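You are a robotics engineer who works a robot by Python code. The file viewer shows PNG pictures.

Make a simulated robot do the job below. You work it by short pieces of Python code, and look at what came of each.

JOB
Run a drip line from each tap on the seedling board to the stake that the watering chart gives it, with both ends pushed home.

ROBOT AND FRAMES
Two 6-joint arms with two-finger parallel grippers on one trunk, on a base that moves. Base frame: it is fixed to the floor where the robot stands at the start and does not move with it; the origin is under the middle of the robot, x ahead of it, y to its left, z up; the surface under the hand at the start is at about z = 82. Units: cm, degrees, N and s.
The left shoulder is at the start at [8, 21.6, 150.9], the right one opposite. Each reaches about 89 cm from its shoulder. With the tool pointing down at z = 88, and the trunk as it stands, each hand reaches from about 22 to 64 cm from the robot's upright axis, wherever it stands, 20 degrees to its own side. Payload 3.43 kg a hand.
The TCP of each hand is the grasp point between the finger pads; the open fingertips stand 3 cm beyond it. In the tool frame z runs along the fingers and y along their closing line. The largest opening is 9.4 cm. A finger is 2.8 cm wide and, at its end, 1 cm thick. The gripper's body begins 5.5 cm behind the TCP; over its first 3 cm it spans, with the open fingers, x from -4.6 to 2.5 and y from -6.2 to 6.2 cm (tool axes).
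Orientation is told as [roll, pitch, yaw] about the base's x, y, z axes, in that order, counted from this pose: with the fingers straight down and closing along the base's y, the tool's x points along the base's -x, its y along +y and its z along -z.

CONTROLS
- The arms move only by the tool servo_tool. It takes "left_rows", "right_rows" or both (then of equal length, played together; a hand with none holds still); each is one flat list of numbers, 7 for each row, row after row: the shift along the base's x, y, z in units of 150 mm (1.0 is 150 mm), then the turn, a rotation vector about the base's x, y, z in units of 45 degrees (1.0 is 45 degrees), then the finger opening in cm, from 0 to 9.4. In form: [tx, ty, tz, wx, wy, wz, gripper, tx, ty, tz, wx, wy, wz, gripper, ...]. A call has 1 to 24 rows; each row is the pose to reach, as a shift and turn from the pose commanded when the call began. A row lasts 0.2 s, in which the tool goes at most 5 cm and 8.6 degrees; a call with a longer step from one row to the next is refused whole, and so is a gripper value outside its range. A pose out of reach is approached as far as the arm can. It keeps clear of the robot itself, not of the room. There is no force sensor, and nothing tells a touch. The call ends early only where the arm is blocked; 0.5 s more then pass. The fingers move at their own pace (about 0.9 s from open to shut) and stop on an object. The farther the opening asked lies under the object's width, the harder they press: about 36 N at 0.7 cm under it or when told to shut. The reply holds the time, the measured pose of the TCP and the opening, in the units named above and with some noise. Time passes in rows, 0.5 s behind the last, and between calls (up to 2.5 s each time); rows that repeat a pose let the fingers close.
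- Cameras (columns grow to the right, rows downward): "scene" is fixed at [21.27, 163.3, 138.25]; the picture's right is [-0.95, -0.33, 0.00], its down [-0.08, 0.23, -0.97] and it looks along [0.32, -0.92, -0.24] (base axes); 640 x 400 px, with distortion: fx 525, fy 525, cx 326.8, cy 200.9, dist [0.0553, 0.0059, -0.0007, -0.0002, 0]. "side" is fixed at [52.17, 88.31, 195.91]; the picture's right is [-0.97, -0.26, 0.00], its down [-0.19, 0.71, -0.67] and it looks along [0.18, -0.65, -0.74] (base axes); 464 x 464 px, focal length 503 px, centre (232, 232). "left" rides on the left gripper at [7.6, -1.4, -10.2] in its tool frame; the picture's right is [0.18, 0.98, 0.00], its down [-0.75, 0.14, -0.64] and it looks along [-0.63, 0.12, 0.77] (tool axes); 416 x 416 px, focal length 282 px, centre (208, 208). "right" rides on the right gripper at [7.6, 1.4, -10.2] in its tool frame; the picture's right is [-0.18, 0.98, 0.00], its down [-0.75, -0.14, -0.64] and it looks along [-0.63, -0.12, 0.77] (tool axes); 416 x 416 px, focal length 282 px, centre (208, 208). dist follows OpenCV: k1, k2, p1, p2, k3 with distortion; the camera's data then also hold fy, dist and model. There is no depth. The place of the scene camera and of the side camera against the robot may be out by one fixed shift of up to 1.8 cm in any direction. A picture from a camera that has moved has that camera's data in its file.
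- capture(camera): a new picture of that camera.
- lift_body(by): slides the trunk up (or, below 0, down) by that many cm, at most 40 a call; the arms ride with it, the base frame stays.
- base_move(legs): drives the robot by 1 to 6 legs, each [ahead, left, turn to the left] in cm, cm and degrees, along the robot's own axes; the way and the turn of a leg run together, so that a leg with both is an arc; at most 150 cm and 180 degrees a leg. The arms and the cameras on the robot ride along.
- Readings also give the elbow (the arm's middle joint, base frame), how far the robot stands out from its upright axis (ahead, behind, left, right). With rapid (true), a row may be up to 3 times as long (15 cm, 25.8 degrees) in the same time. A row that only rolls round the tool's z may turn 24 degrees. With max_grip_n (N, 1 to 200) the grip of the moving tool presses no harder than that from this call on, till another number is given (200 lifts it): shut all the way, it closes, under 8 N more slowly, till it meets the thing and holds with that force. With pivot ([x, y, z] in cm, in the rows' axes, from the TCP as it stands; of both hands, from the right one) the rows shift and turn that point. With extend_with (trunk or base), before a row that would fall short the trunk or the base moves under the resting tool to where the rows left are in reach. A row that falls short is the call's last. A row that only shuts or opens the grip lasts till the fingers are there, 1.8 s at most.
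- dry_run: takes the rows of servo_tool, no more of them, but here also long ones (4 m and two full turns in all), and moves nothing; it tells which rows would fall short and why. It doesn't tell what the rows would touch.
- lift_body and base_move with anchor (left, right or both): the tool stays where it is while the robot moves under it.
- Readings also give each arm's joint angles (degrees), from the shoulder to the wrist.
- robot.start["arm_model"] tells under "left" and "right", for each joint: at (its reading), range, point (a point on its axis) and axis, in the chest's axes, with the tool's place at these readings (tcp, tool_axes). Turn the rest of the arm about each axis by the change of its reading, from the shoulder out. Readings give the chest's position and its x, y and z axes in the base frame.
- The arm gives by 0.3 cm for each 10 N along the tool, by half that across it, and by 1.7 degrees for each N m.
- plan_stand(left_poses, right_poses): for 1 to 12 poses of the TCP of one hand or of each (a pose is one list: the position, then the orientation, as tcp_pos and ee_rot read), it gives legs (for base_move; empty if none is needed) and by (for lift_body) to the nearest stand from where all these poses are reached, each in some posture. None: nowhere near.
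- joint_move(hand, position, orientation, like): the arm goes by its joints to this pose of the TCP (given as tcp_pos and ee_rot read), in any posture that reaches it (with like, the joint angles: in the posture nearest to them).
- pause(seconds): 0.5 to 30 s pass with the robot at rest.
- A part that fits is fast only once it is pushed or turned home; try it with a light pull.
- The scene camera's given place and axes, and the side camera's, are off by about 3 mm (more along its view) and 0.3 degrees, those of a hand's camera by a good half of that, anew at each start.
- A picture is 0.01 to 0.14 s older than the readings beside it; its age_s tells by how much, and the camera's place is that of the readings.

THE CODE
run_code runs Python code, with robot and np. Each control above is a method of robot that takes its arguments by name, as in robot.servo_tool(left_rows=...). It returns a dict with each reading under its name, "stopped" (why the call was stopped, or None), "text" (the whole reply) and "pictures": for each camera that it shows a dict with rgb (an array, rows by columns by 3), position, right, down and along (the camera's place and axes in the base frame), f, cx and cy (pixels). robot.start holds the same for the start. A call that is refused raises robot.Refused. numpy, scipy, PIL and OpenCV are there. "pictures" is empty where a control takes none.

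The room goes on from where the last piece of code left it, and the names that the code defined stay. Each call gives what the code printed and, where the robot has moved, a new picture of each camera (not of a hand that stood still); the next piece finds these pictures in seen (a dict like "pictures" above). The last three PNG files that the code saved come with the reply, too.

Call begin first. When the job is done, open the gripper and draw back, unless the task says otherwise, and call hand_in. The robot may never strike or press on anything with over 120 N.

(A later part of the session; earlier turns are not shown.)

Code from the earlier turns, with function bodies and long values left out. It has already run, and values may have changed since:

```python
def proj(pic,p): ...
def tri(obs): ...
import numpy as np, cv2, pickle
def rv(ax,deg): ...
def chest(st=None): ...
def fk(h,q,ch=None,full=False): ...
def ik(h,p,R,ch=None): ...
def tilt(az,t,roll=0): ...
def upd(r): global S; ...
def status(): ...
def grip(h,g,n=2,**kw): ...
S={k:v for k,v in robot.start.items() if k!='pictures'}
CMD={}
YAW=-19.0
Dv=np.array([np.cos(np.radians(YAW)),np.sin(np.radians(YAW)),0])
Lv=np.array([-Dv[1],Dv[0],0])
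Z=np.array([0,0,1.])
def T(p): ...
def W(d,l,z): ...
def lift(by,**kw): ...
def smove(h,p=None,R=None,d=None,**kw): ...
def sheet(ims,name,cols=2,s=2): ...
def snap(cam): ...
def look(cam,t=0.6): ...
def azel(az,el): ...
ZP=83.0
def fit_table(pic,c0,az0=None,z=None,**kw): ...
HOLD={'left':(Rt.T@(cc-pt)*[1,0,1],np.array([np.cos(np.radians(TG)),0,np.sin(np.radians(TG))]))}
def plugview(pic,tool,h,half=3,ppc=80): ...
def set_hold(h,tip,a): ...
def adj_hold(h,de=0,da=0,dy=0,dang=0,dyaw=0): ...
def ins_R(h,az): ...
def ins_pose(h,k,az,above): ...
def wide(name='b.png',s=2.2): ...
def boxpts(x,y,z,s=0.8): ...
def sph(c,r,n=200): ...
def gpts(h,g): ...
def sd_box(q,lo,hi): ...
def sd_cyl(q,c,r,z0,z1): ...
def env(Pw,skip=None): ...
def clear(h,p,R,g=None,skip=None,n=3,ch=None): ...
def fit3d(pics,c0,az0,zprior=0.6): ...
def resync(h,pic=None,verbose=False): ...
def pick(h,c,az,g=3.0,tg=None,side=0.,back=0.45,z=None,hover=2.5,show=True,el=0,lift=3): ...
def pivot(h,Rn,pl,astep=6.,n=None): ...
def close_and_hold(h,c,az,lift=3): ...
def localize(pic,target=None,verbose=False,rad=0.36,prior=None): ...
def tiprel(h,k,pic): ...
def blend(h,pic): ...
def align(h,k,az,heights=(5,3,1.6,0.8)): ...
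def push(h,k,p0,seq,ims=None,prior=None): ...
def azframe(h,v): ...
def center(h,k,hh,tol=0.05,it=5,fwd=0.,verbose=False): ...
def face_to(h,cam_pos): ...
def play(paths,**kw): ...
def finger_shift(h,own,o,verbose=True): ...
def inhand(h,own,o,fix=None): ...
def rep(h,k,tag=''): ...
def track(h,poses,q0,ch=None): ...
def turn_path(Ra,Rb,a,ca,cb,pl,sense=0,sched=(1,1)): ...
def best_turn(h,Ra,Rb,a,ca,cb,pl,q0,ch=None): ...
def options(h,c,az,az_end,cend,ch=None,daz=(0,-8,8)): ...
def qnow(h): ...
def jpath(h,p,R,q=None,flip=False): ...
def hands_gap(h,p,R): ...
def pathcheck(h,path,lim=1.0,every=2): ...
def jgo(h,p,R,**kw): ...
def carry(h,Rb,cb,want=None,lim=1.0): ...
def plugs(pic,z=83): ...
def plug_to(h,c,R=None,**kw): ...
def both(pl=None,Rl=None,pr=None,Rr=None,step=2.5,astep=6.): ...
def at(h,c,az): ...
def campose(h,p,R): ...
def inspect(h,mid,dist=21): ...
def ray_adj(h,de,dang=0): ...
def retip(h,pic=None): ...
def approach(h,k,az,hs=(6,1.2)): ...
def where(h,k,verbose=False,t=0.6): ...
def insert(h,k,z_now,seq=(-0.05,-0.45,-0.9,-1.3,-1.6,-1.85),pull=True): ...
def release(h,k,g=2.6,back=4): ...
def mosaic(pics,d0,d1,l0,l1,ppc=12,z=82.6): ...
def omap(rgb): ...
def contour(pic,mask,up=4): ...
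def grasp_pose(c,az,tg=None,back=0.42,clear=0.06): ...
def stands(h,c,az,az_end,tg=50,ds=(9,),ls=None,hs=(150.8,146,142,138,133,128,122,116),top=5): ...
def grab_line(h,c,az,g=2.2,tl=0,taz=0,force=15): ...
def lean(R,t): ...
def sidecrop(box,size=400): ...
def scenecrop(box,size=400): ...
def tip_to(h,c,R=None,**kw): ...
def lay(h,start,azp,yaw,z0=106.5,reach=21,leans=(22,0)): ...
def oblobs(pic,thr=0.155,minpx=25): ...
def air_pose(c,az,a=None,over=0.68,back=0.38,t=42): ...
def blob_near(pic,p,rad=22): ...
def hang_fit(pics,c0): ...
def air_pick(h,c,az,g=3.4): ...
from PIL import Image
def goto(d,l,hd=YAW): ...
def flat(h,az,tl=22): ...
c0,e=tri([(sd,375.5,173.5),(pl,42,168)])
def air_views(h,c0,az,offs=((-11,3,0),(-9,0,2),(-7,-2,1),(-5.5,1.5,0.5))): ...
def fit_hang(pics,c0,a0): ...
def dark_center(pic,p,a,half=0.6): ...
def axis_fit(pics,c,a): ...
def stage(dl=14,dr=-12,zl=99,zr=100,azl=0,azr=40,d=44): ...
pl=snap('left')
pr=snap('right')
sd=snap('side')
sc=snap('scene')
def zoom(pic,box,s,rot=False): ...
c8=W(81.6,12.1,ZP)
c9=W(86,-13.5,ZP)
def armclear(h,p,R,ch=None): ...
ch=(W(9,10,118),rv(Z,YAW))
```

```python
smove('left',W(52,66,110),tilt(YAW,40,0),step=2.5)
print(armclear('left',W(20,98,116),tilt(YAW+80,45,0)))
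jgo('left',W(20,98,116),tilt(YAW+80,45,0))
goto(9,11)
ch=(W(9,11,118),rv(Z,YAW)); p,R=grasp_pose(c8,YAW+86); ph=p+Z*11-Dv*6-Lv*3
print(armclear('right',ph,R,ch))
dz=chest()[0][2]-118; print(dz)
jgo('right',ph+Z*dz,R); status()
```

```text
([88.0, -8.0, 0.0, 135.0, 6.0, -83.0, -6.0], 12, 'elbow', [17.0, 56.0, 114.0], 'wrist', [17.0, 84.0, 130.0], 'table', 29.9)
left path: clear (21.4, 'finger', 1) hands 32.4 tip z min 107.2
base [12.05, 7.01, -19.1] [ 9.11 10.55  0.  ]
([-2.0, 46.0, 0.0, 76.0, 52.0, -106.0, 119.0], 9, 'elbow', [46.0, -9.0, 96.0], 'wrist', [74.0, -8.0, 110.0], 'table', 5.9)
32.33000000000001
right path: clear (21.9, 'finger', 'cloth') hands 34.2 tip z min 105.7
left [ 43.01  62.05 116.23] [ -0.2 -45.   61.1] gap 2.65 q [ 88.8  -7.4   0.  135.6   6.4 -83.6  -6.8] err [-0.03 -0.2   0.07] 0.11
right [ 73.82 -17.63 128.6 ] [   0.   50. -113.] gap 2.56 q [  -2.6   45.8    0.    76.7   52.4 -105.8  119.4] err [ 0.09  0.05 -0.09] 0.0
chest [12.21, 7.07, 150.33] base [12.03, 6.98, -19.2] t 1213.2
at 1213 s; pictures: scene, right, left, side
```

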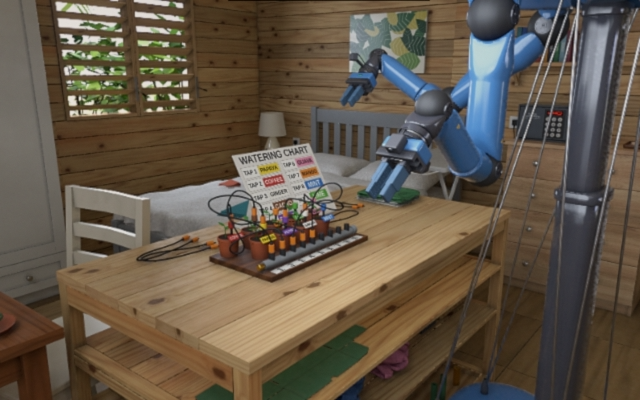

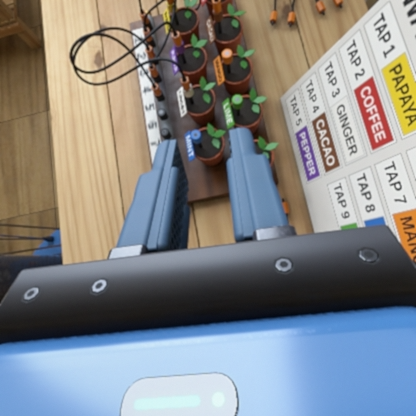

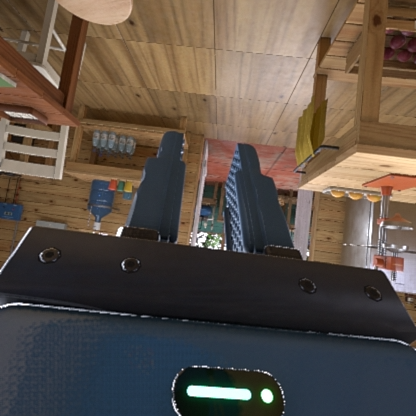

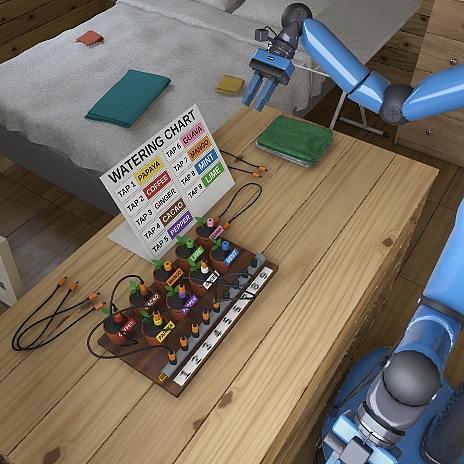

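```python
lift(-20); resync('right'); print(armclear('right',*CMD['right']))
lift(-12); resync('left'); pr=resync('right'); status(); print(plugs(pr))
c8,a8,_,_=fit_table(pr,c8,YAW+90); print(T(c8),a8-YAW); print(armclear('right',*grasp_pose(c8,a8)))
```

```text
([-3.0, 45.0, 0.0, 77.0, 52.0, -106.0, 119.0], 9, 'elbow', [46.0, -10.0, 108.0], 'wrist', [74.0, -8.0, 122.0], 'table', 18.2)
left [43.15 62.15 84.39] [ -0.3 -45.   61. ] gap 2.65 q [ 88.7  -7.5   0.  135.6   6.3 -83.6  -6.8] err [0.13 0.05 0.11] 0.18
right [ 73.82 -17.72  96.69] [   0.2   49.9 -112.8] gap 2.56 q [  -2.6   45.8    0.    76.7   52.3 -105.8  119.3] err [0.05 0.01 0.15] 0.07
chest [12.09, 7.27, 118.46] base [12.03, 6.98, -19.2] t 1220.1
[([83.9, 23.3, 83.0], 1222), ([71.2, 29.6, 83.0], 37), ([85.8, 12.1, 83.0], 505), ([81.8, 12.3, 83.0], 458)]
[81.86 12.22 83.  ] 90.18029143593384
([-5.0, 63.0, 0.0, 22.0, 50.0, -83.0, 89.0], 7, 'elbow', [51.0, -8.0, 105.0], 'wrist', [82.0, -5.0, 99.0], 'chart', 9.8)
at 1220 s; pictures: scene, right, left, side
```

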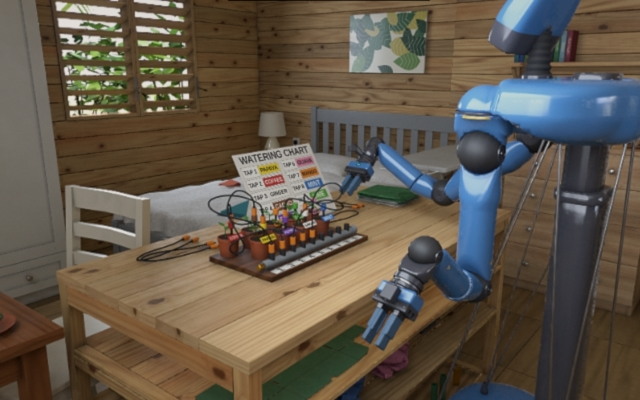

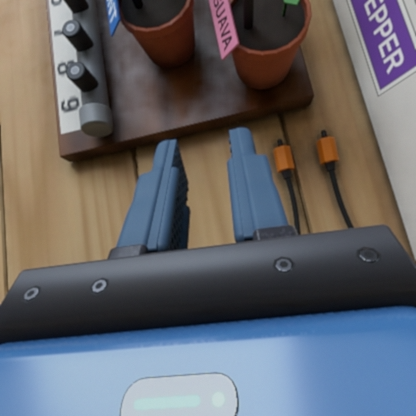

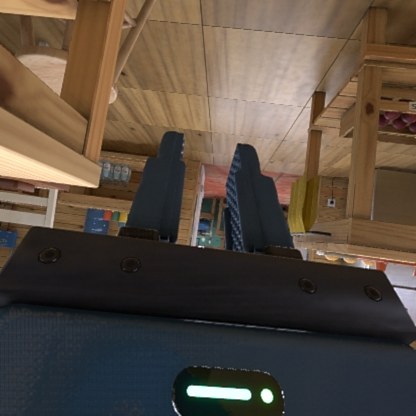

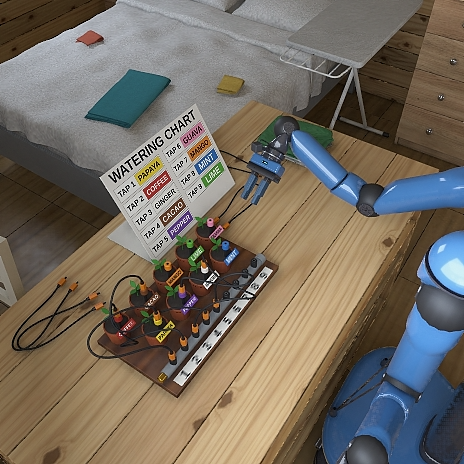

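```python
p,R=grasp_pose(c8,a8); smove('right',p+Z*9,R,step=2); print(armclear('right',*CMD['right']))
lift(-3); resync('left'); resync('right'); print(armclear('right',*CMD['right']),armclear('right',p,R))
ims=pick('right',c8,a8,back=0.42)
```

```text
([-5.0, 60.0, 0.0, 43.0, 50.0, -95.0, 103.0], 20, 'elbow', [50.0, -8.0, 104.0], 'wrist', [82.0, -5.0, 108.0], 'table', 14.0)
([-5.0, 60.0, 0.0, 44.0, 50.0, -95.0, 103.0], 20, 'elbow', [50.0, -8.0, 101.0], 'wrist', [82.0, -5.0, 105.0], 'table', 11.1) ([-5.0, 60.0, 0.0, 33.0, 50.0, -88.0, 95.0], 18, 'elbow', [50.0, -8.0, 101.0], 'wrist', [82.0, -5.0, 99.0], 'chart', 9.8)
hover fit [81.93 12.13 83.  ] 88.6
clear [(3.1, 'body', 'table'), (4.0, 'finger', 'board'), (4.1, 'body', 'chart')]
down err [0.03 0.15 0.16] 0.08 0.5
gap 1.42 1.42 tip found [-0.38 -0.27] 0.18
hold (array([-0.6 , -0.  ,  2.85]), array([0.64, 0.  , 0.77]))
at 1233 s; pictures: scene, right, left, side, a.png
```

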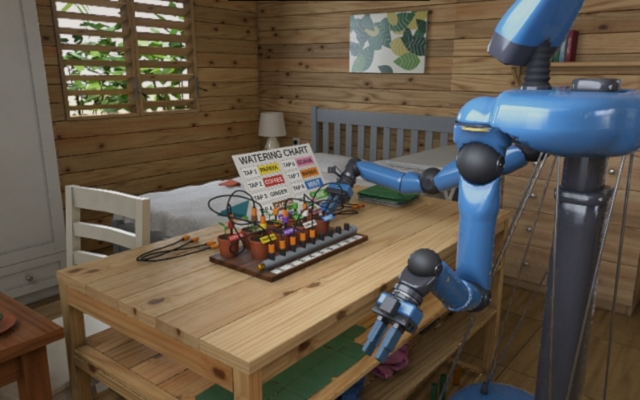

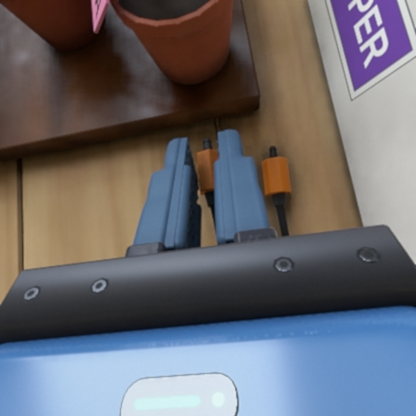

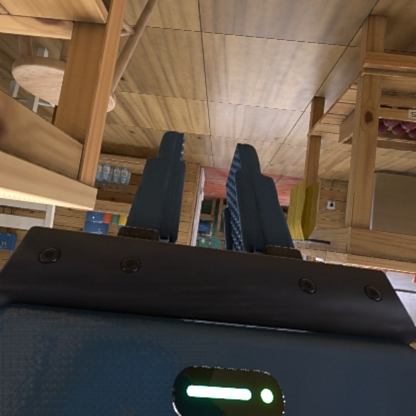

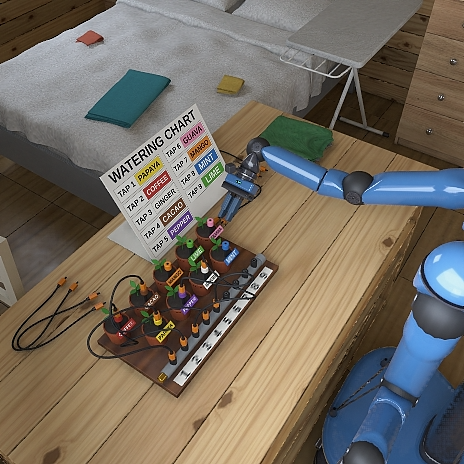

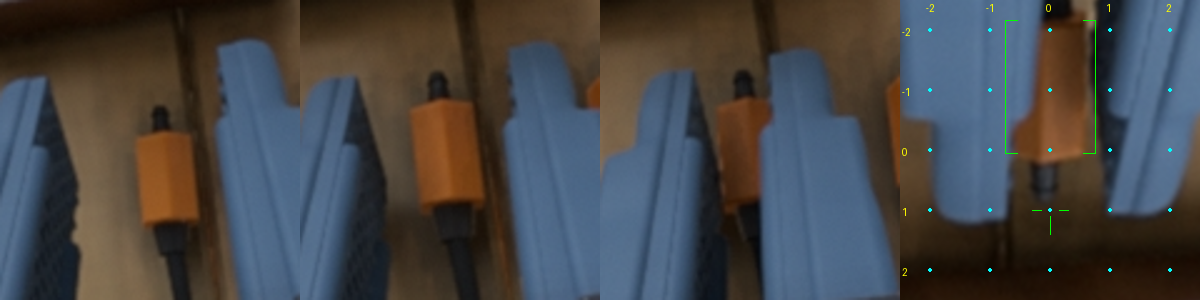

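```python
lift(12); resync('right'); resync('left')
smove('right',W(70,0,97),step=2)
lift(20,anchor='right'); resync('right'); resync('left'); status()
adj_hold('right',dang=-2)
carry('right',ins_R('right',20),W(62,-5,102))
```

```text
left [ 42.99  62.05 113.3 ] [ -0.4 -45.   61. ] gap 2.65 q [ 88.7  -7.4   0.  135.7   6.3 -83.7  -6.8] err [-0.14 -0.11  0.12] 0.13
right [ 66.25 -22.72  96.93] [   0.3   50.4 -110.5] gap 1.42 q [  5.1  30.9   0.   50.9  50.3 -87.5  81.2] err [0.04 0.01 0.05] 0.14
chest [12.22, 7.25, 147.46] base [12.04, 6.98, -19.2] t 1243.7
[(11.6, 111, (1, 2)), (5.8, 111, (1, 1)), (4.2, 111, (2, 1))]
right path: clear (15.3, 'body', 'table') hands 27.2 tip z min 94.1
at 1255 s; pictures: scene, right, left, side
```

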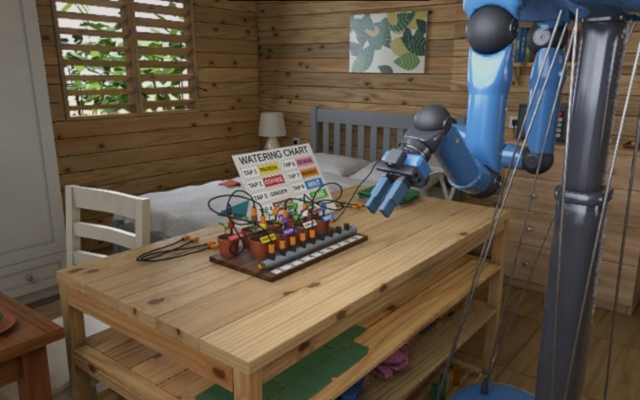

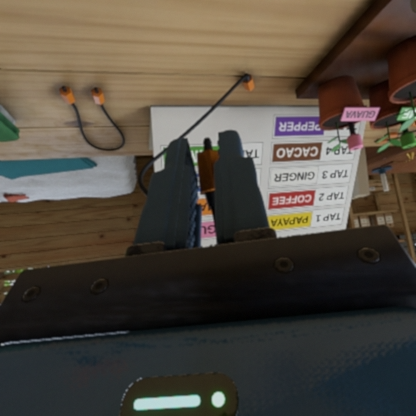

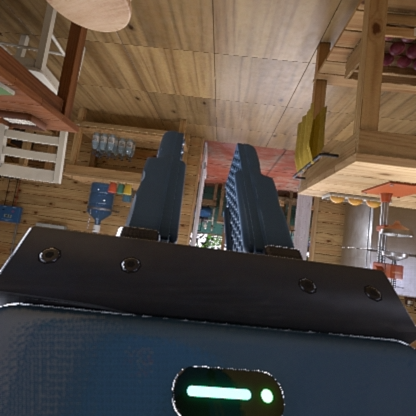

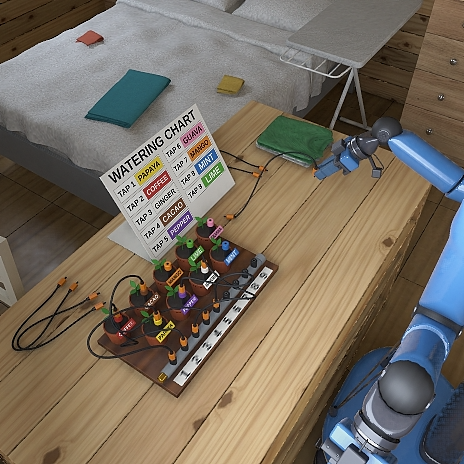

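```python
lift(3); resync('right'); resync('left')
smove('right',W(66,-3,122),flat('right',20,15),step=2)
smove('right',W(64.5,0.5,134),flat('right',35),step=2)
goto(-2,-19.4)
smove('right',W(54,-29,134),flat('right',35),step=2)
jgo('left',W(36,0,101),tilt(YAW-25,42,0)); grip('left',9.4,n=1)
upd(robot.pause(seconds=2)); pl=look('left'); sd=snap('side'); status()
print([(round(b[0],1),round(b[1],1),b[2]) for b in oblobs(pl)])
```

```text
base [-8.25, -17.71, -18.8] [ -2.03 -19.43   0.  ]
left path: clear (21.3, 'body', 'table') hands 28.7 tip z min 97.8
MSG ["left hand out of reach, approached as far as the arm can: row 6 (row 6: the arm would meet the robot's body; short by 1.8 cm and 3.0 degrees)"]
STOPPED None ['left']
Traceback (most recent call last):
  File "code131", line 6, in <module>
    jgo('left',W(36,0,101),tilt(YAW-25,42,0)); grip('left',9.4,n=1)
    ~~~^^^^^^^^^^^^^^^^^^^^^^^^^^^^^^^^^^^^^^
  File "code52", line 24, in jgo
    path=jpath(h,p,R); pathcheck(h,path,**kw); return play({h:path})
                                                      ~~~~^^^^^^^^^^
  File "code43", line 15, in play
    raise Stop()
Stop
at 1271 s; pictures: scene, right, left, side
```

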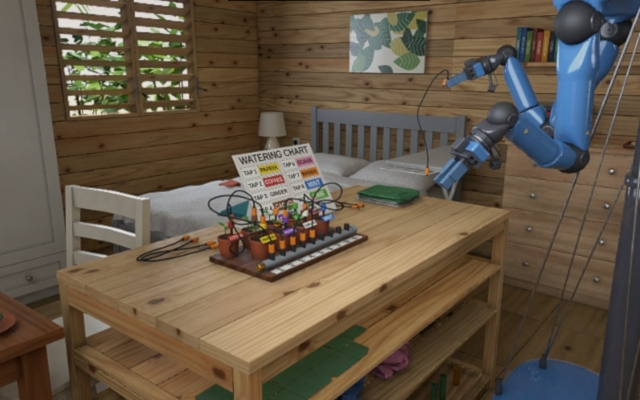

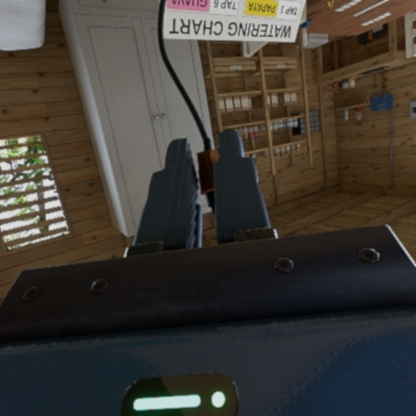

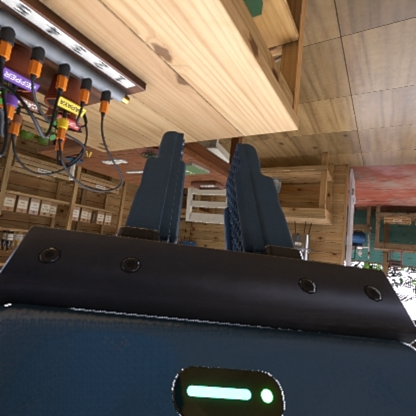

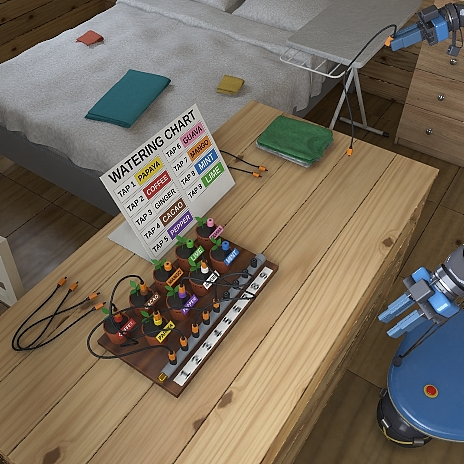

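```python
resync('left'); status()
smove('left',W(42,18,106),tilt(YAW+20,42,0),step=2.5)
sd=snap('side'); sc=snap('scene')
c0,e=tri([(sd,349,153),(sc,427,171)]); print(T(c0),e)
smove('left',W(44,-2,104),tilt(YAW-25,42,0),step=2.5); grip('left',9.4,n=1)
pl=look('left'); print([(round(b[0],1),round(b[1],1),b[2]) for b in oblobs(pl)],proj(pl,c0))
```

```text
left [ 34.34  26.64 111.88] [  0.8 -43.   31.1] gap 2.65 q [ 68.8 -12.7   0.  132.9  12.1 -78.9 -16.2] err [0.04 0.08 0.09] 0.08
right [ 41.61 -44.97 134.11] [  0.  -63.6  16.1] gap 1.43 q [ -2.3  17.9   0.  133.9  29.1 -92.1 -14.8] err [-0.01  0.03  0.11] 0.1
chest [-8.11, -17.75, 150.26] base [-8.24, -17.68, -18.8] t 1271.2
MSG ["left hand out of reach, approached as far as the arm can: row 1 (row 1: the arm would meet the robot's body; short by 2.5 cm and 3.0 degrees)"]
STOPPED None ['left']
Traceback (most recent call last):
  File "code132", line 2, in <module>
    smove('left',W(42,18,106),tilt(YAW+20,42,0),step=2.5)
    ~~~~~^^^^^^^^^^^^^^^^^^^^^^^^^^^^^^^^^^^^^^^^^^^^^^^^
  File "code6", line 15, in smove
    return move(h,p,R,**kw)
  File "code43", line 15, in play
    raise Stop()
Stop
at 1271 s; pictures: scene, side
```

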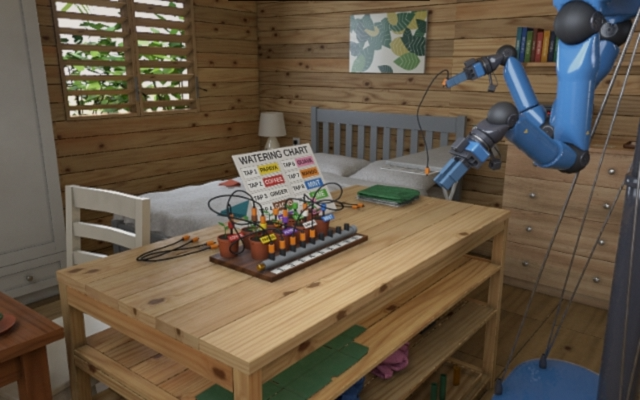

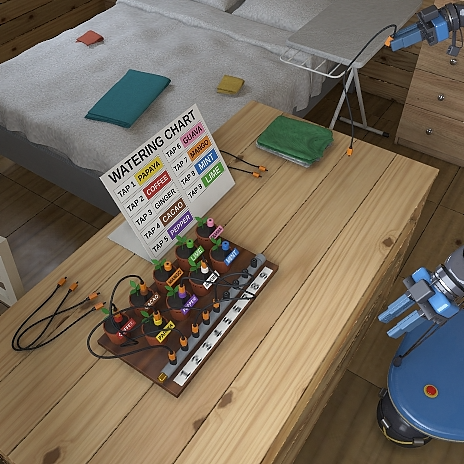

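```python
resync('left')
smove('left',d=azel(YAW+68,0)*9,step=2); status()
jgo('left',W(46,8,108),tilt(YAW-10,42,0))
sd=snap('side'); sc=snap('scene')
c0,e=tri([(sd,349,153),(sc,427,171)]); print(T(c0),e)
smove('left',W(46,-2,106),tilt(YAW-30,42,0),step=2.5); grip('left',9.4,n=1)
pl=look('left'); print([(round(b[0],1),round(b[1],1),b[2]) for b in oblobs(pl)],proj(pl,c0))
```

```text
left [ 40.2   33.54 111.99] [  0.8 -43.   31.1] gap 2.65 q [ 68.8   1.7   0.  118.8  12.  -79.1 -16.1] err [-0.01  0.18  0.2 ] 0.08
right [ 41.63 -44.94 134.11] [ -0.1 -63.5  16.4] gap 1.43 q [ -2.3  17.9   0.  133.9  29.1 -92.1 -14.8] err [0.01 0.06 0.11] 0.32
chest [-8.09, -17.72, 150.26] base [-8.24, -17.68, -18.8] t 1273.6
left path: clear (24.8, 'finger', 'board') hands 32.2 tip z min 104.8
[ 58.14 -17.34 100.99] [array([-0.2,  0. ]), array([ 0.1, -0.1])]
[(np.float64(225.0), np.float64(127.9), 65), (np.float64(243.7), np.float64(126.9), 56), (np.float64(407.0), np.float64(170.9), 78), (np.float64(208.3), np.float64(190.6), 33), (np.float64(172.7), np.float64(218.6), 486), (np.float64(407.9), np.float64(213.9), 47), (np.float64(405.7), np.float64(225.4), 37), (np.float64(269.0), np.float64(237.1), 237)] [124.95 169.11]
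at 1280 s; pictures: scene, left, side
```

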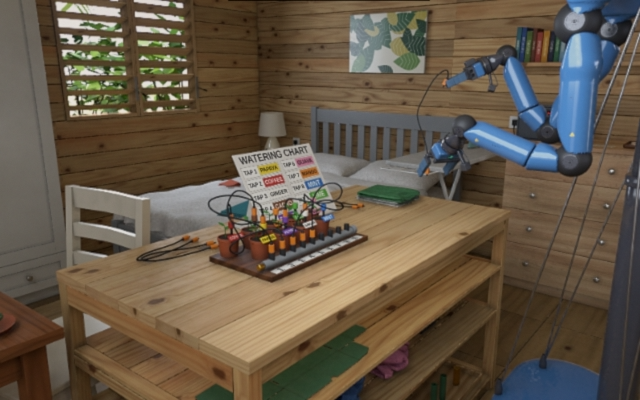

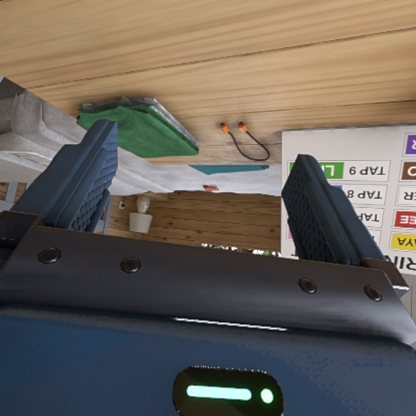

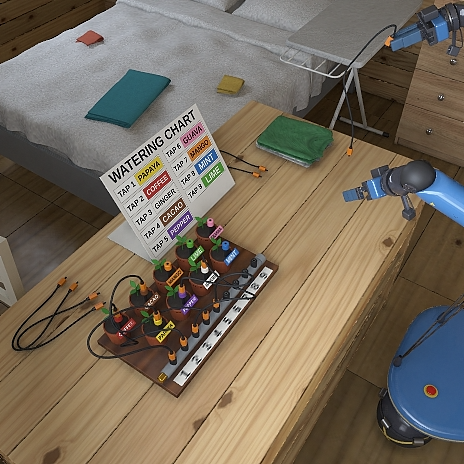

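```python
p,R,_=air_pose(c0,-35); smove('left',p-azel(YAW-35,0)*13+Z*1,R,step=2); pl=look('left')
print([(round(b[0],1),round(b[1],1),b[2]) for b in oblobs(pl)],proj(pl,c0))
```

```text
[(np.float64(293.6), np.float64(137.3), 57), (np.float64(272.9), np.float64(138.8), 64), (np.float64(162.2), np.float64(190.6), 250), (np.float64(200.3), np.float64(225.1), 460), (np.float64(384.9), np.float64(229.1), 508), (np.float64(286.2), np.float64(241.1), 37)] [188.29 195.59]
at 1282 s; pictures: scene, left, side
```

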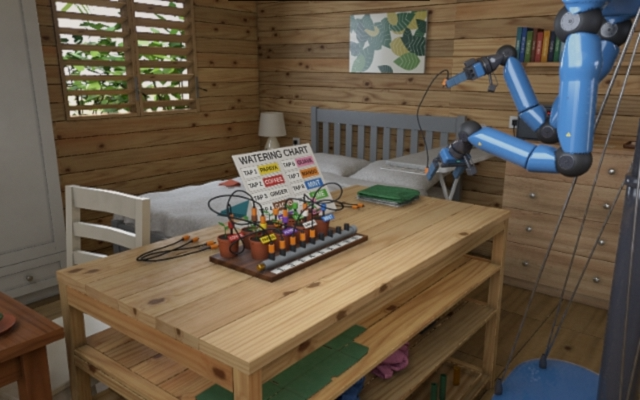

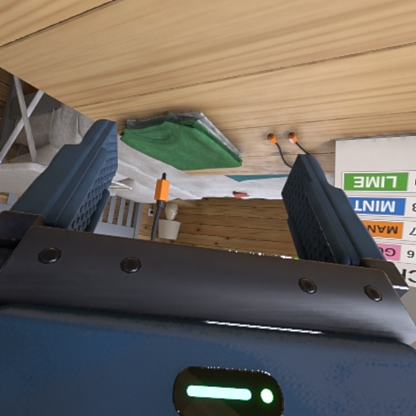

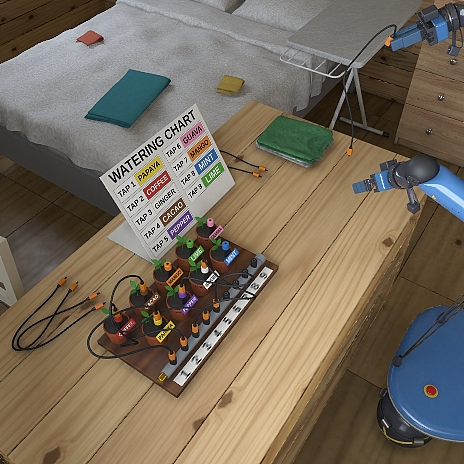

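```python
c0,e=tri([(sd,349,153),(pl,162.2,190.6)]); print(T(c0),e)
def hang_survey(h,c0,azs):
    P=[]; c=np.array(c0)
    for i,az in enumerate(azs):
        p,R,_=air_pose(c,az); f=azel(YAW+az,0); smove(h,p-f*(7 if i==0 else 5.5)+Z*2,R,step=2); x=look(h,0.8); P.append(x); b=blob_near(x,c); print(np.round(b[:3]),np.round(proj(x,c)))
        if len(P)>=2:
            c1,e=tri([(x,*blob_near(x,c)[:2]) for x in P]); print(T(c1),np.round(e,1).tolist())
            if np.linalg.norm(c1-c)<3 and np.abs(e).max()<3.5: c=c1
    a=axis_fit(P,c,-Z); a=axis_fit(P,c,a); print('axis',T(a))
    sheet([Image.fromarray(x['rgb']).crop((150,110,270,230)).resize((300,300),Image.BICUBIC) for x in P],'b.png',len(P),1)
    return c,a,P
c,a,P=hang_survey('left',c0,(-50,-25,5))
```

```text
[ 58.47 -20.12  99.88] [array([ 2.1, -2.3]), array([ 7. , -4.8])]
[191. 178. 455.] [198. 170.]
[188. 170. 499.] [200. 165.]
[ 58.86 -21.24 100.23] [[0.0, -0.6], [-0.1, 0.6]]
[198. 165. 664.] [196. 165.]
[ 58.73 -21.14 100.28] [[-0.3, -0.5], [0.4, 0.8], [-0.2, -0.2]]
0.45 0.73 0.3
0.45 0.44 -2.0
0.42 0.79 0.0
0.42 0.73 0.5
0.45 0.44 -2.2
0.42 0.79 0.4
axis [ 0.01  0.01 -1.  ]
at 1288 s; pictures: scene, left, side, b.png
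```

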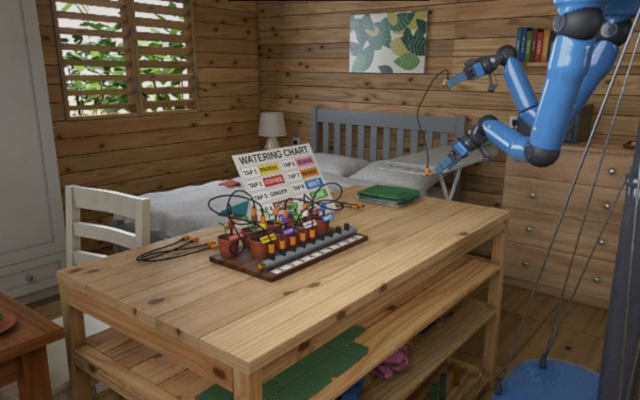

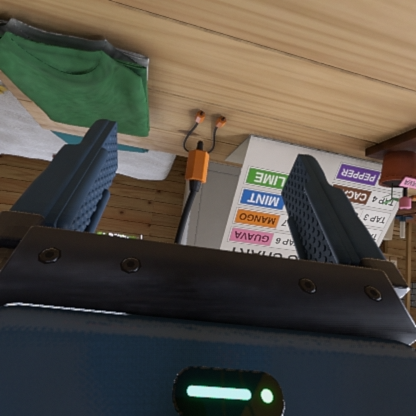

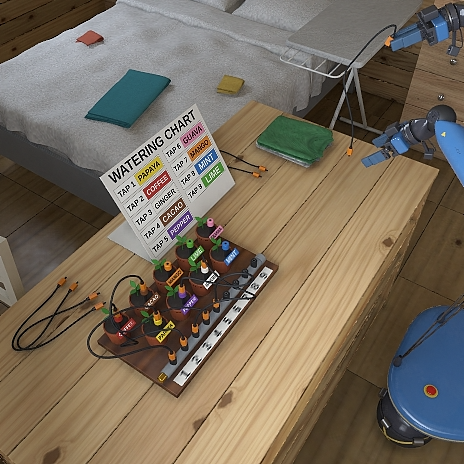

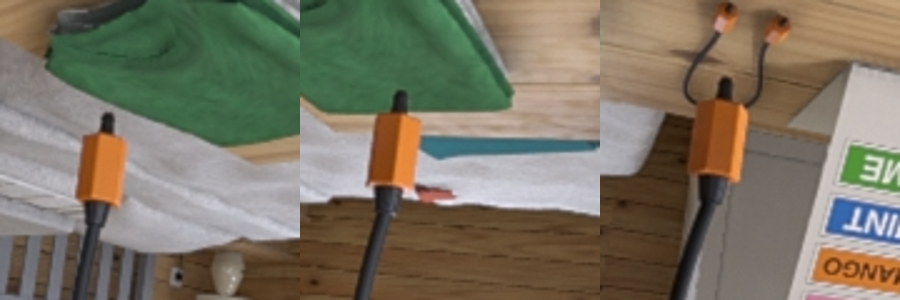

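```python
ims=air_pick('left',c,0); sheet(ims,'b.png',3,1)
pl_,Rl_=at('left',W(52,-10,98),-10); both(pl_,Rl_,W(54,-33,120),flat('right',35,12))
pl_,Rl_=at('left',W(48,-10,97),-10); pr_,Rr_=at('right',W(50,-33,97),35); both(pl_,Rl_,pr_,Rr_)
retip('right')
im1,own,ob=inspect('left',W(46,-15.5,90.5)); 
im2,own2,ob2=inspect('right',W(46,-23.5,90.5)); t,s,x,_=retip('right',own2)
sheet([im1,im2,plugview(own,own['tool'],'left')[0],plugview(own2,own2['tool'],'right')[0]],'a.png',4,1)
```

```text
hands 12.730313316114552 [(17.6, 'finger', 'cloth'), (19.4, 'cam', 'table'), (22.1, 'body', 'table')]
tip off [ 0.   -0.2   0.25] score 0.93 fwd 0.04
left own tip [0.03 0.05] 0.81
gap 1.26 1.26
(array([-0.61, -0.02,  2.87]), array([0.67, 0.  , 0.74]))
right own tip [-0.07 -0.17] 1.09
obs tip [-0.1   0.08] 1.08 e in tool [-0.74 -0.01  0.67]
finger edges: end 0.05 +x side 0.19
finger shift along e,a -0.11 0.16
obs tip [-0.27  0.  ] 0.89 e in tool [ 0.75  0.   -0.66]
finger edges: end 0.13 +x side 0.13
finger shift along e,a -0.01 0.18
right own tip [-0.07 -0.17] 1.12
at 1306 s; pictures: scene, right, left, side, b.png, a.png
```

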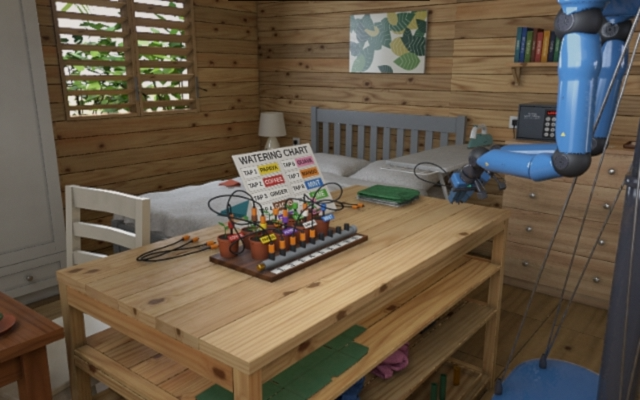

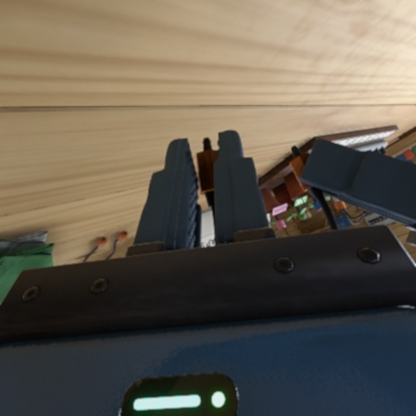

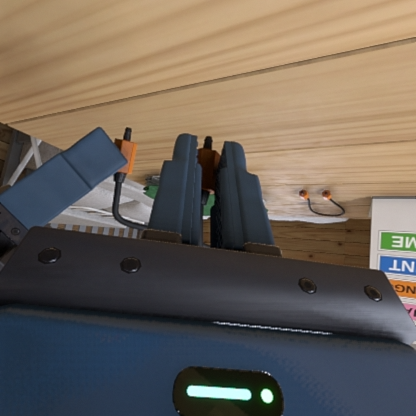

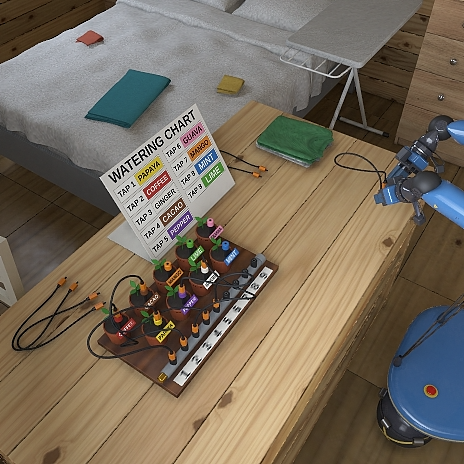

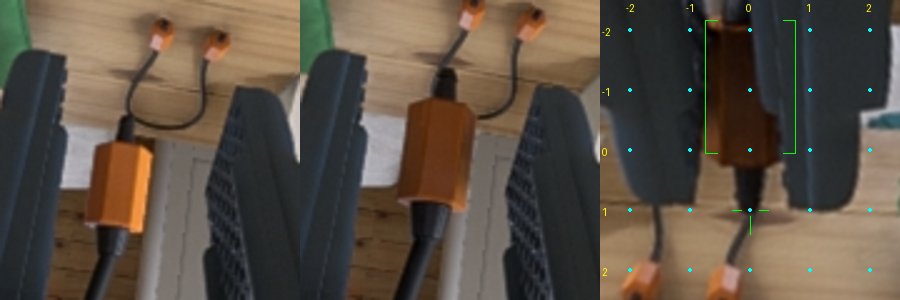

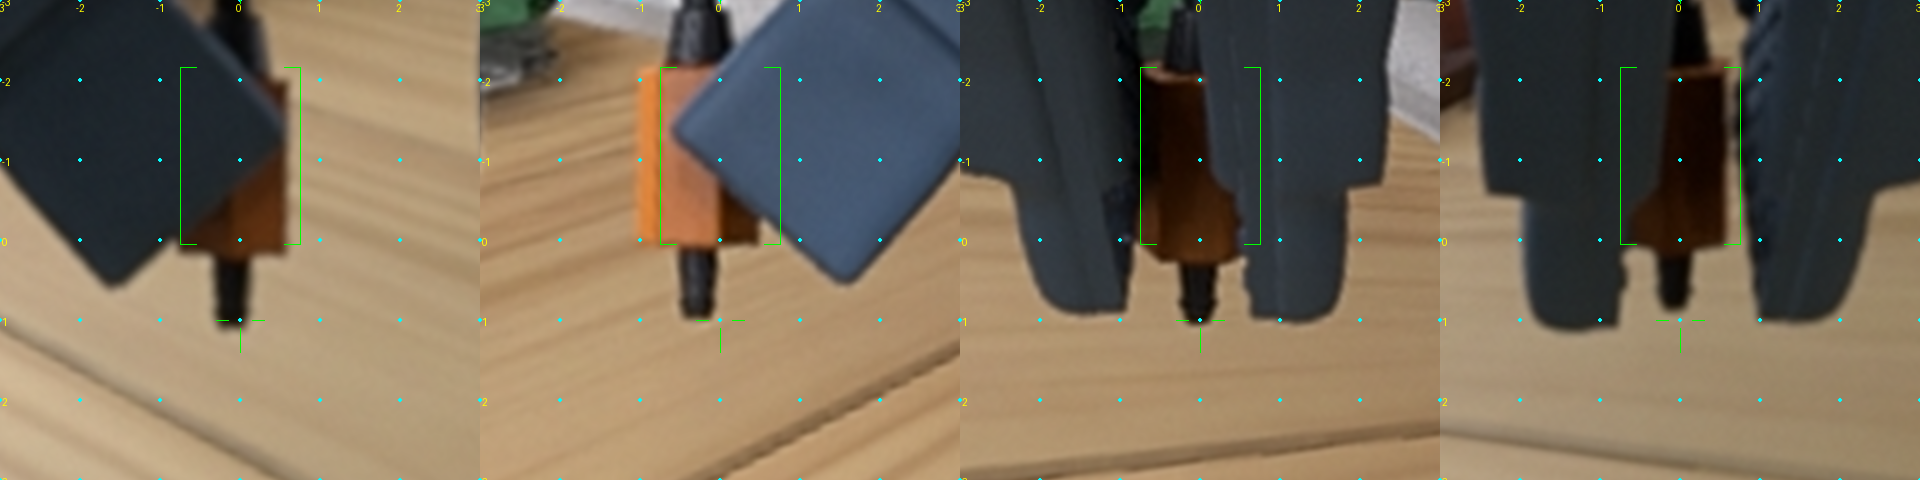

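```python
set_hold('right',own2['tool'][1].T@(t-own2['tool'][0]),HOLD['right'][1]); ray_adj('right',0.23); ray_adj('left',-0.04)
for az in (55,65,75,85):
    p,R=ins_pose('right','mango',az,-2); print(az,clear('right',*ins_pose('right','mango',az,-1.2),skip='mango',g=1.4,ch=(W(9,40,130),rv(Z,YAW))))
    for l,hz in ((36,140),(44,140),(44,134),(44,128),(52,134),(52,128)):
        print('   ',l,hz,armclear('right',p,R,(W(9,l,hz),rv(Z,YAW))))
for az in (0,15,30):
    p,R=ins_pose('left',7,az,-2)
    for l in (10,18,26): print(az,l,armclear('left',p,R,(W(8.5,l,150),rv(Z,YAW))))
```

```text
right hold (array([-0.89,  0.05,  3.  ]), array([0.66, 0.  , 0.75]))
left hold (array([-0.59, -0.03,  2.83]), array([0.67, 0.  , 0.74]))
55 [(1.6, 'finger', 'pot mango'), (2.0, 'body', 'ginger'), (2.4, 'finger', 'ginger')]
    36 140 ([-13.0, 35.0, 0.0, 60.0, 29.0, -64.0, -47.0], 45, 'elbow', [40.0, 20.0, 112.0], 'wrist', [71.0, 27.0, 111.0], 'ginger', 11.1)
    44 140 ([-5.0, 32.0, 0.0, 64.0, 33.0, -70.0, -54.0], 45, 'elbow', [39.0, 24.0, 111.0], 'wrist', [71.0, 27.0, 111.0], 'ginger', 11.1)
    44 134 ([-5.0, 33.0, 0.0, 73.0, 31.0, -79.0, -48.0], 36, 'elbow', [40.0, 25.0, 106.0], 'wrist', [71.0, 27.0, 111.0], 'ginger', 11.1)
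    44 128 ([-5.0, 36.0, 0.0, 80.0, 31.0, -87.0, -43.0], 28, 'elbow', [41.0, 25.0, 101.0], 'wrist', [71.0, 27.0, 111.0], 'ginger', 10.7)
    52 134 ([3.0, 33.0, 0.0, 74.0, 35.0, -83.0, -55.0], 32, 'elbow', [40.0, 29.0, 106.0], 'wrist', [71.0, 27.0, 111.0], 'ginger', 11.0)
    52 128 ([3.0, 36.0, 0.0, 80.0, 34.0, -91.0, -50.0], 24, 'elbow', [41.0, 29.0, 101.0], 'wrist', [71.0, 27.0, 111.0], 'ginger', 10.4)
65 [(1.6, 'finger', 'pot mango'), (2.0, 'body', 'ginger'), (2.3, 'cam', 'mint')]
    36 140 ([-11.0, 40.0, 0.0, 51.0, 35.0, -68.0, -60.0], 36, 'elbow', [43.0, 20.0, 115.0], 'wrist', [74.0, 26.0, 111.0], 'ginger', 11.9)
    44 140 ([-4.0, 37.0, 0.0, 56.0, 37.0, -74.0, -66.0], 41, 'elbow', [42.0, 24.0, 113.0], 'wrist', [74.0, 26.0, 111.0], 'ginger', 11.9)
    44 134 ([-4.0, 38.0, 0.0, 66.0, 36.0, -82.0, -59.0], 33, 'elbow', [42.0, 24.0, 108.0], 'wrist', [74.0, 26.0, 111.0], 'ginger', 11.5)
    44 128 ([-4.0, 40.0, 0.0, 73.0, 36.0, -90.0, -54.0], 25, 'elbow', [43.0, 24.0, 103.0], 'wrist', [74.0, 26.0, 111.0], 'mint', 10.4)
    52 134 ([5.0, 38.0, 0.0, 66.0, 38.0, -87.0, -66.0], 28, 'elbow', [42.0, 28.0, 108.0], 'wrist', [74.0, 26.0, 111.0], 'ginger', 11.2)
    52 128 ([5.0, 40.0, 0.0, 72.0, 39.0, -94.0, -60.0], 21, 'elbow', [43.0, 28.0, 103.0], 'wrist', [74.0, 26.0, 111.0], 'ginger', 10.4)
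75 [(1.6, 'finger', 'pot mango'), (2.2, 'body', 'ginger'), (2.8, 'cam', 'mint')]
    36 140 ([-10.0, 47.0, 0.0, 38.0, 40.0, -70.0, -74.0], 23, 'elbow', [46.0, 20.0, 118.0], 'wrist', [76.0, 25.0, 111.0], 'mint', 12.5)
    44 140 ([-2.0, 44.0, 0.0, 43.0, 41.0, -77.0, -78.0], 28, 'elbow', [45.0, 24.0, 117.0], 'wrist', [76.0, 25.0, 111.0], 'mint', 12.5)
    44 134 ([-2.0, 43.0, 0.0, 56.0, 39.0, -85.0, -71.0], 30, 'elbow', [44.0, 24.0, 110.0], 'wrist', [76.0, 25.0, 111.0], 'mint', 11.7)
    44 128 ([-2.0, 45.0, 0.0, 64.0, 39.0, -93.0, -65.0], 22, 'elbow', [45.0, 24.0, 105.0], 'wrist', [76.0, 25.0, 111.0], 'mint', 10.4)
    52 134 ([5.0, 44.0, 0.0, 55.0, 41.0, -90.0, -77.0], 25, 'elbow', [45.0, 28.0, 110.0], 'wrist', [76.0, 25.0, 111.0], 'ginger', 11.7)
    52 128 ([5.0, 45.0, 0.0, 63.0, 41.0, -97.0, -71.0], 18, 'elbow', [45.0, 28.0, 105.0], 'wrist', [76.0, 25.0, 111.0], 'mint', 10.4)
85 [(1.6, 'finger', 'pot mango'), (3.0, 'cam', 'guava'), (3.3, 'body', 'ginger')]
    36 140 None
    44 140 None
    44 134 ([-2.0, 51.0, 0.0, 42.0, 41.0, -87.0, -83.0], 27, 'elbow', [47.0, 23.0, 114.0], 'wrist', [79.0, 25.0, 111.0], 'guava', 12.3)
    44 128 ([-2.0, 51.0, 0.0, 52.0, 41.0, -95.0, -76.0], 20, 'elbow', [47.0, 23.0, 108.0], 'wrist', [79.0, 25.0, 111.0], 'mint', 10.9)
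    52 134 ([5.0, 51.0, 0.0, 40.0, 42.0, -91.0, -89.0], 24, 'elbow', [47.0, 28.0, 114.0], 'wrist', [79.0, 25.0, 111.0], 'guava', 12.3)
    52 128 ([5.0, 52.0, 0.0, 51.0, 42.0, -99.0, -82.0], 16, 'elbow', [48.0, 28.0, 108.0], 'wrist', [79.0, 25.0, 111.0], 'mint', 10.9)
0 10 ([1.0, -3.0, 0.0, 84.0, 1.0, -39.0, -1.0], 63, 'elbow', [18.0, 32.0, 114.0], 'wrist', [49.0, 32.0, 105.0], 5, 17.5)
0 18 ([-13.0, -2.0, 0.0, 83.0, -14.0, -41.0, 20.0], 64, 'elbow', [19.0, 39.0, 114.0], 'wrist', [49.0, 32.0, 105.0], 5, 17.5)
0 26 ([-26.0, 3.0, 0.0, 78.0, -25.0, -44.0, 38.0], 63, 'elbow', [21.0, 45.0, 114.0], 'wrist', [49.0, 32.0, 105.0], 5, 17.5)
15 10 ([-7.0, -2.0, 0.0, 83.0, -21.0, -43.0, 32.0], 64, 'elbow', [19.0, 31.0, 114.0], 'wrist', [50.0, 28.0, 105.0], 8, 17.4)
15 18 ([-20.0, 1.0, 0.0, 80.0, -30.0, -49.0, 48.0], 65, 'elbow', [21.0, 38.0, 114.0], 'wrist', [50.0, 28.0, 105.0], 8, 17.4)
15 26 ([-31.0, 7.0, 0.0, 73.0, -37.0, -54.0, 61.0], 58, 'elbow', [23.0, 43.0, 115.0], 'wrist', [50.0, 28.0, 105.0], 8, 17.4)
30 10 ([-13.0, 2.0, 0.0, 79.0, -35.0, -53.0, 57.0], 62, 'elbow', [21.0, 31.0, 114.0], 'wrist', [51.0, 24.0, 105.0], 9, 16.4)
30 18 ([-24.0, 6.0, 0.0, 74.0, -39.0, -59.0, 69.0], 56, 'elbow', [23.0, 36.0, 114.0], 'wrist', [51.0, 24.0, 105.0], 9, 16.4)
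30 26 ([-34.0, 13.0, 0.0, 64.0, -42.0, -64.0, 79.0], 49, 'elbow', [26.0, 41.0, 116.0], 'wrist', [51.0, 24.0, 105.0], 9, 16.4)
at 1306 s; pictures: none, as the robot has not moved
```

```python
stage(dl=12,dr=-15,zl=95,zr=100,azl=10,azr=45,d=43)
goto(8.3,17)
both(*at('left',W(60.5,30.5,92.2),12),*at('right',W(55,5,100),45))
pl=look('left'); sheet([Image.fromarray(pl['rgb']).rotate(180)],'a.png',1,1.5); wide('w.png',2.4)
```

```text
base [13.78, 13.28, -19.2] [ 8.71 17.04  0.  ]
at 1316 s; pictures: scene, right, left, side, a.png, w.png
```

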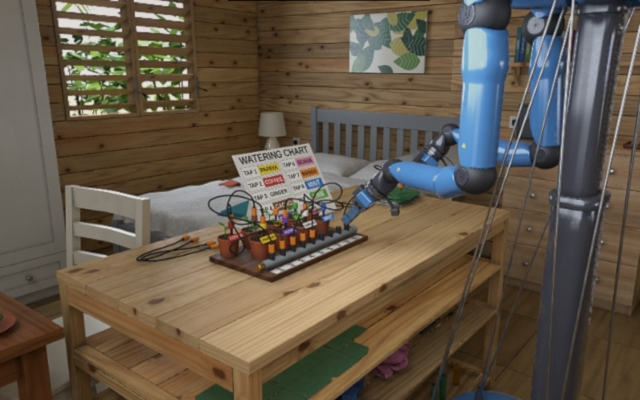

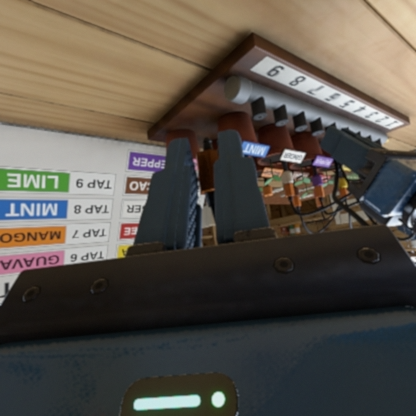

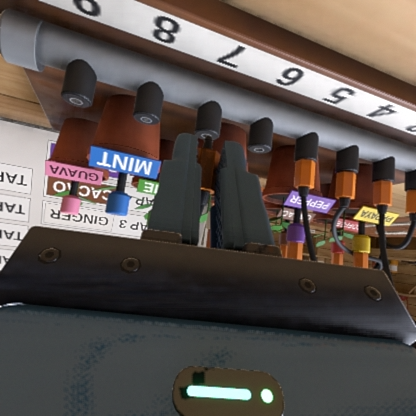

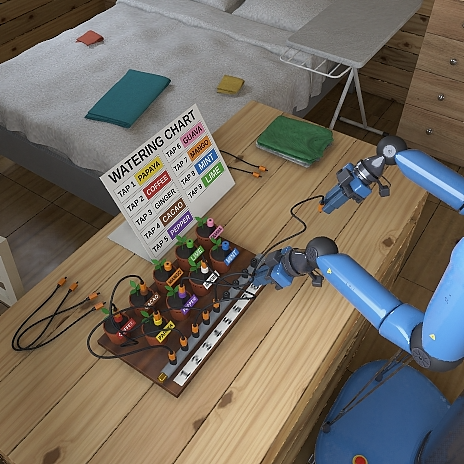

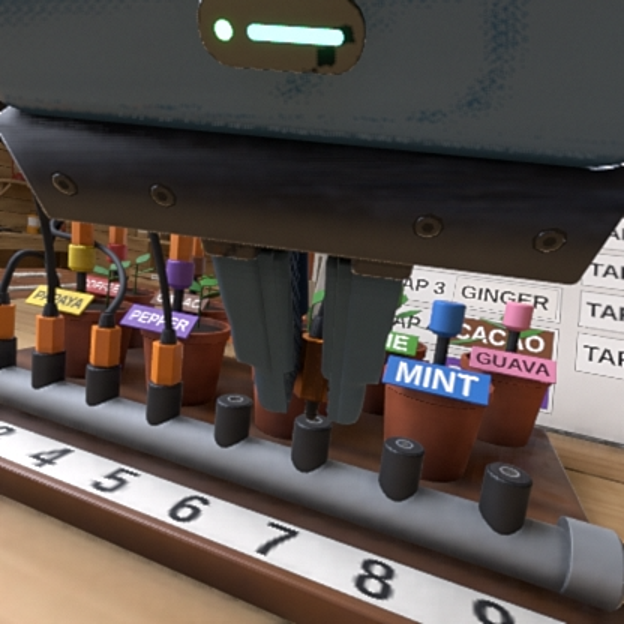

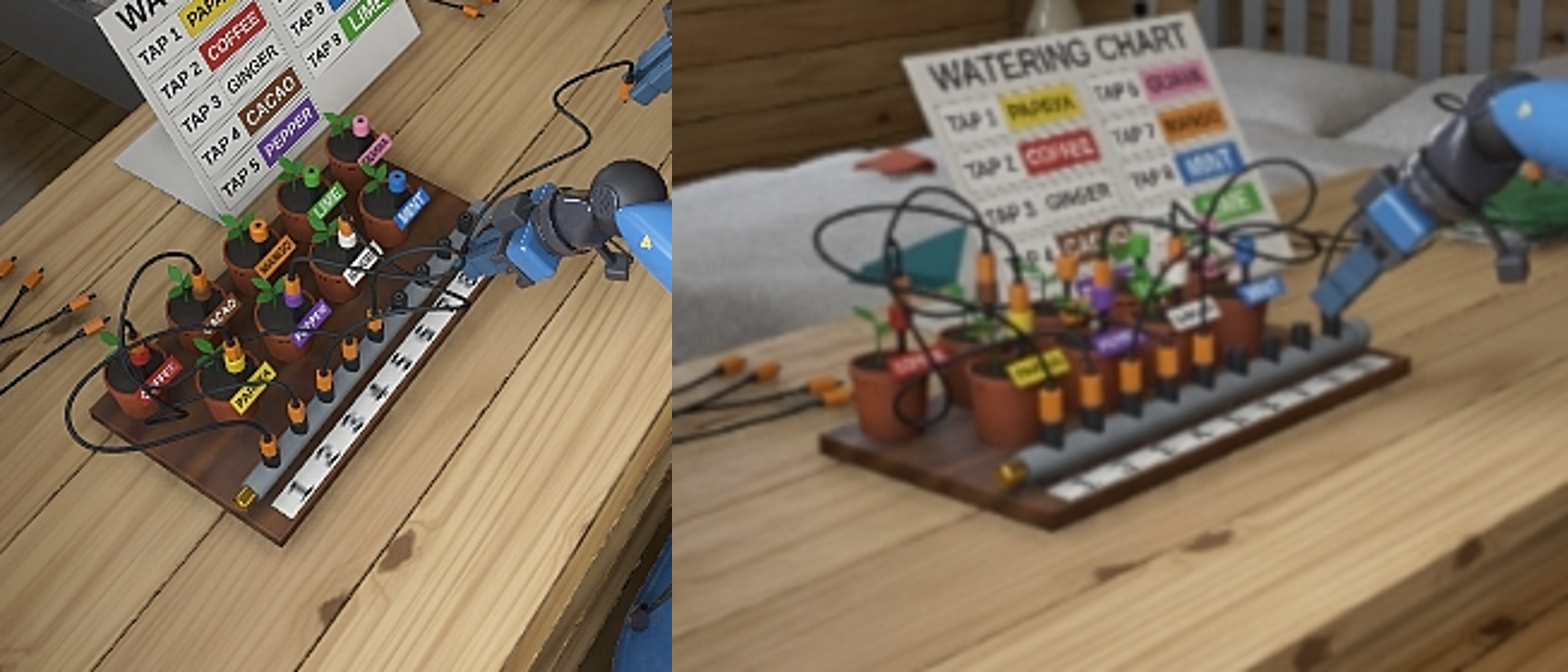

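```python
ims=approach('left',7,12,hs=(2.0,1.0)); sheet(ims,'a.png',3,1)
```

```text
reach [-17.  -0.   0.  81. -27. -46.  42.] 66 clear [(1.4, 'finger', 'pipe'), (1.8, 'finger', 8), (2.0, 'finger', 6)] hands 18.3
 fwd,left,up [0.04 0.06 1.09] [6, 7, 8, 9]
 fwd,left,up [-0.03  0.02  0.31] [6, 7, 8, 9]
at 1321 s; pictures: scene, left, side, a.png
```

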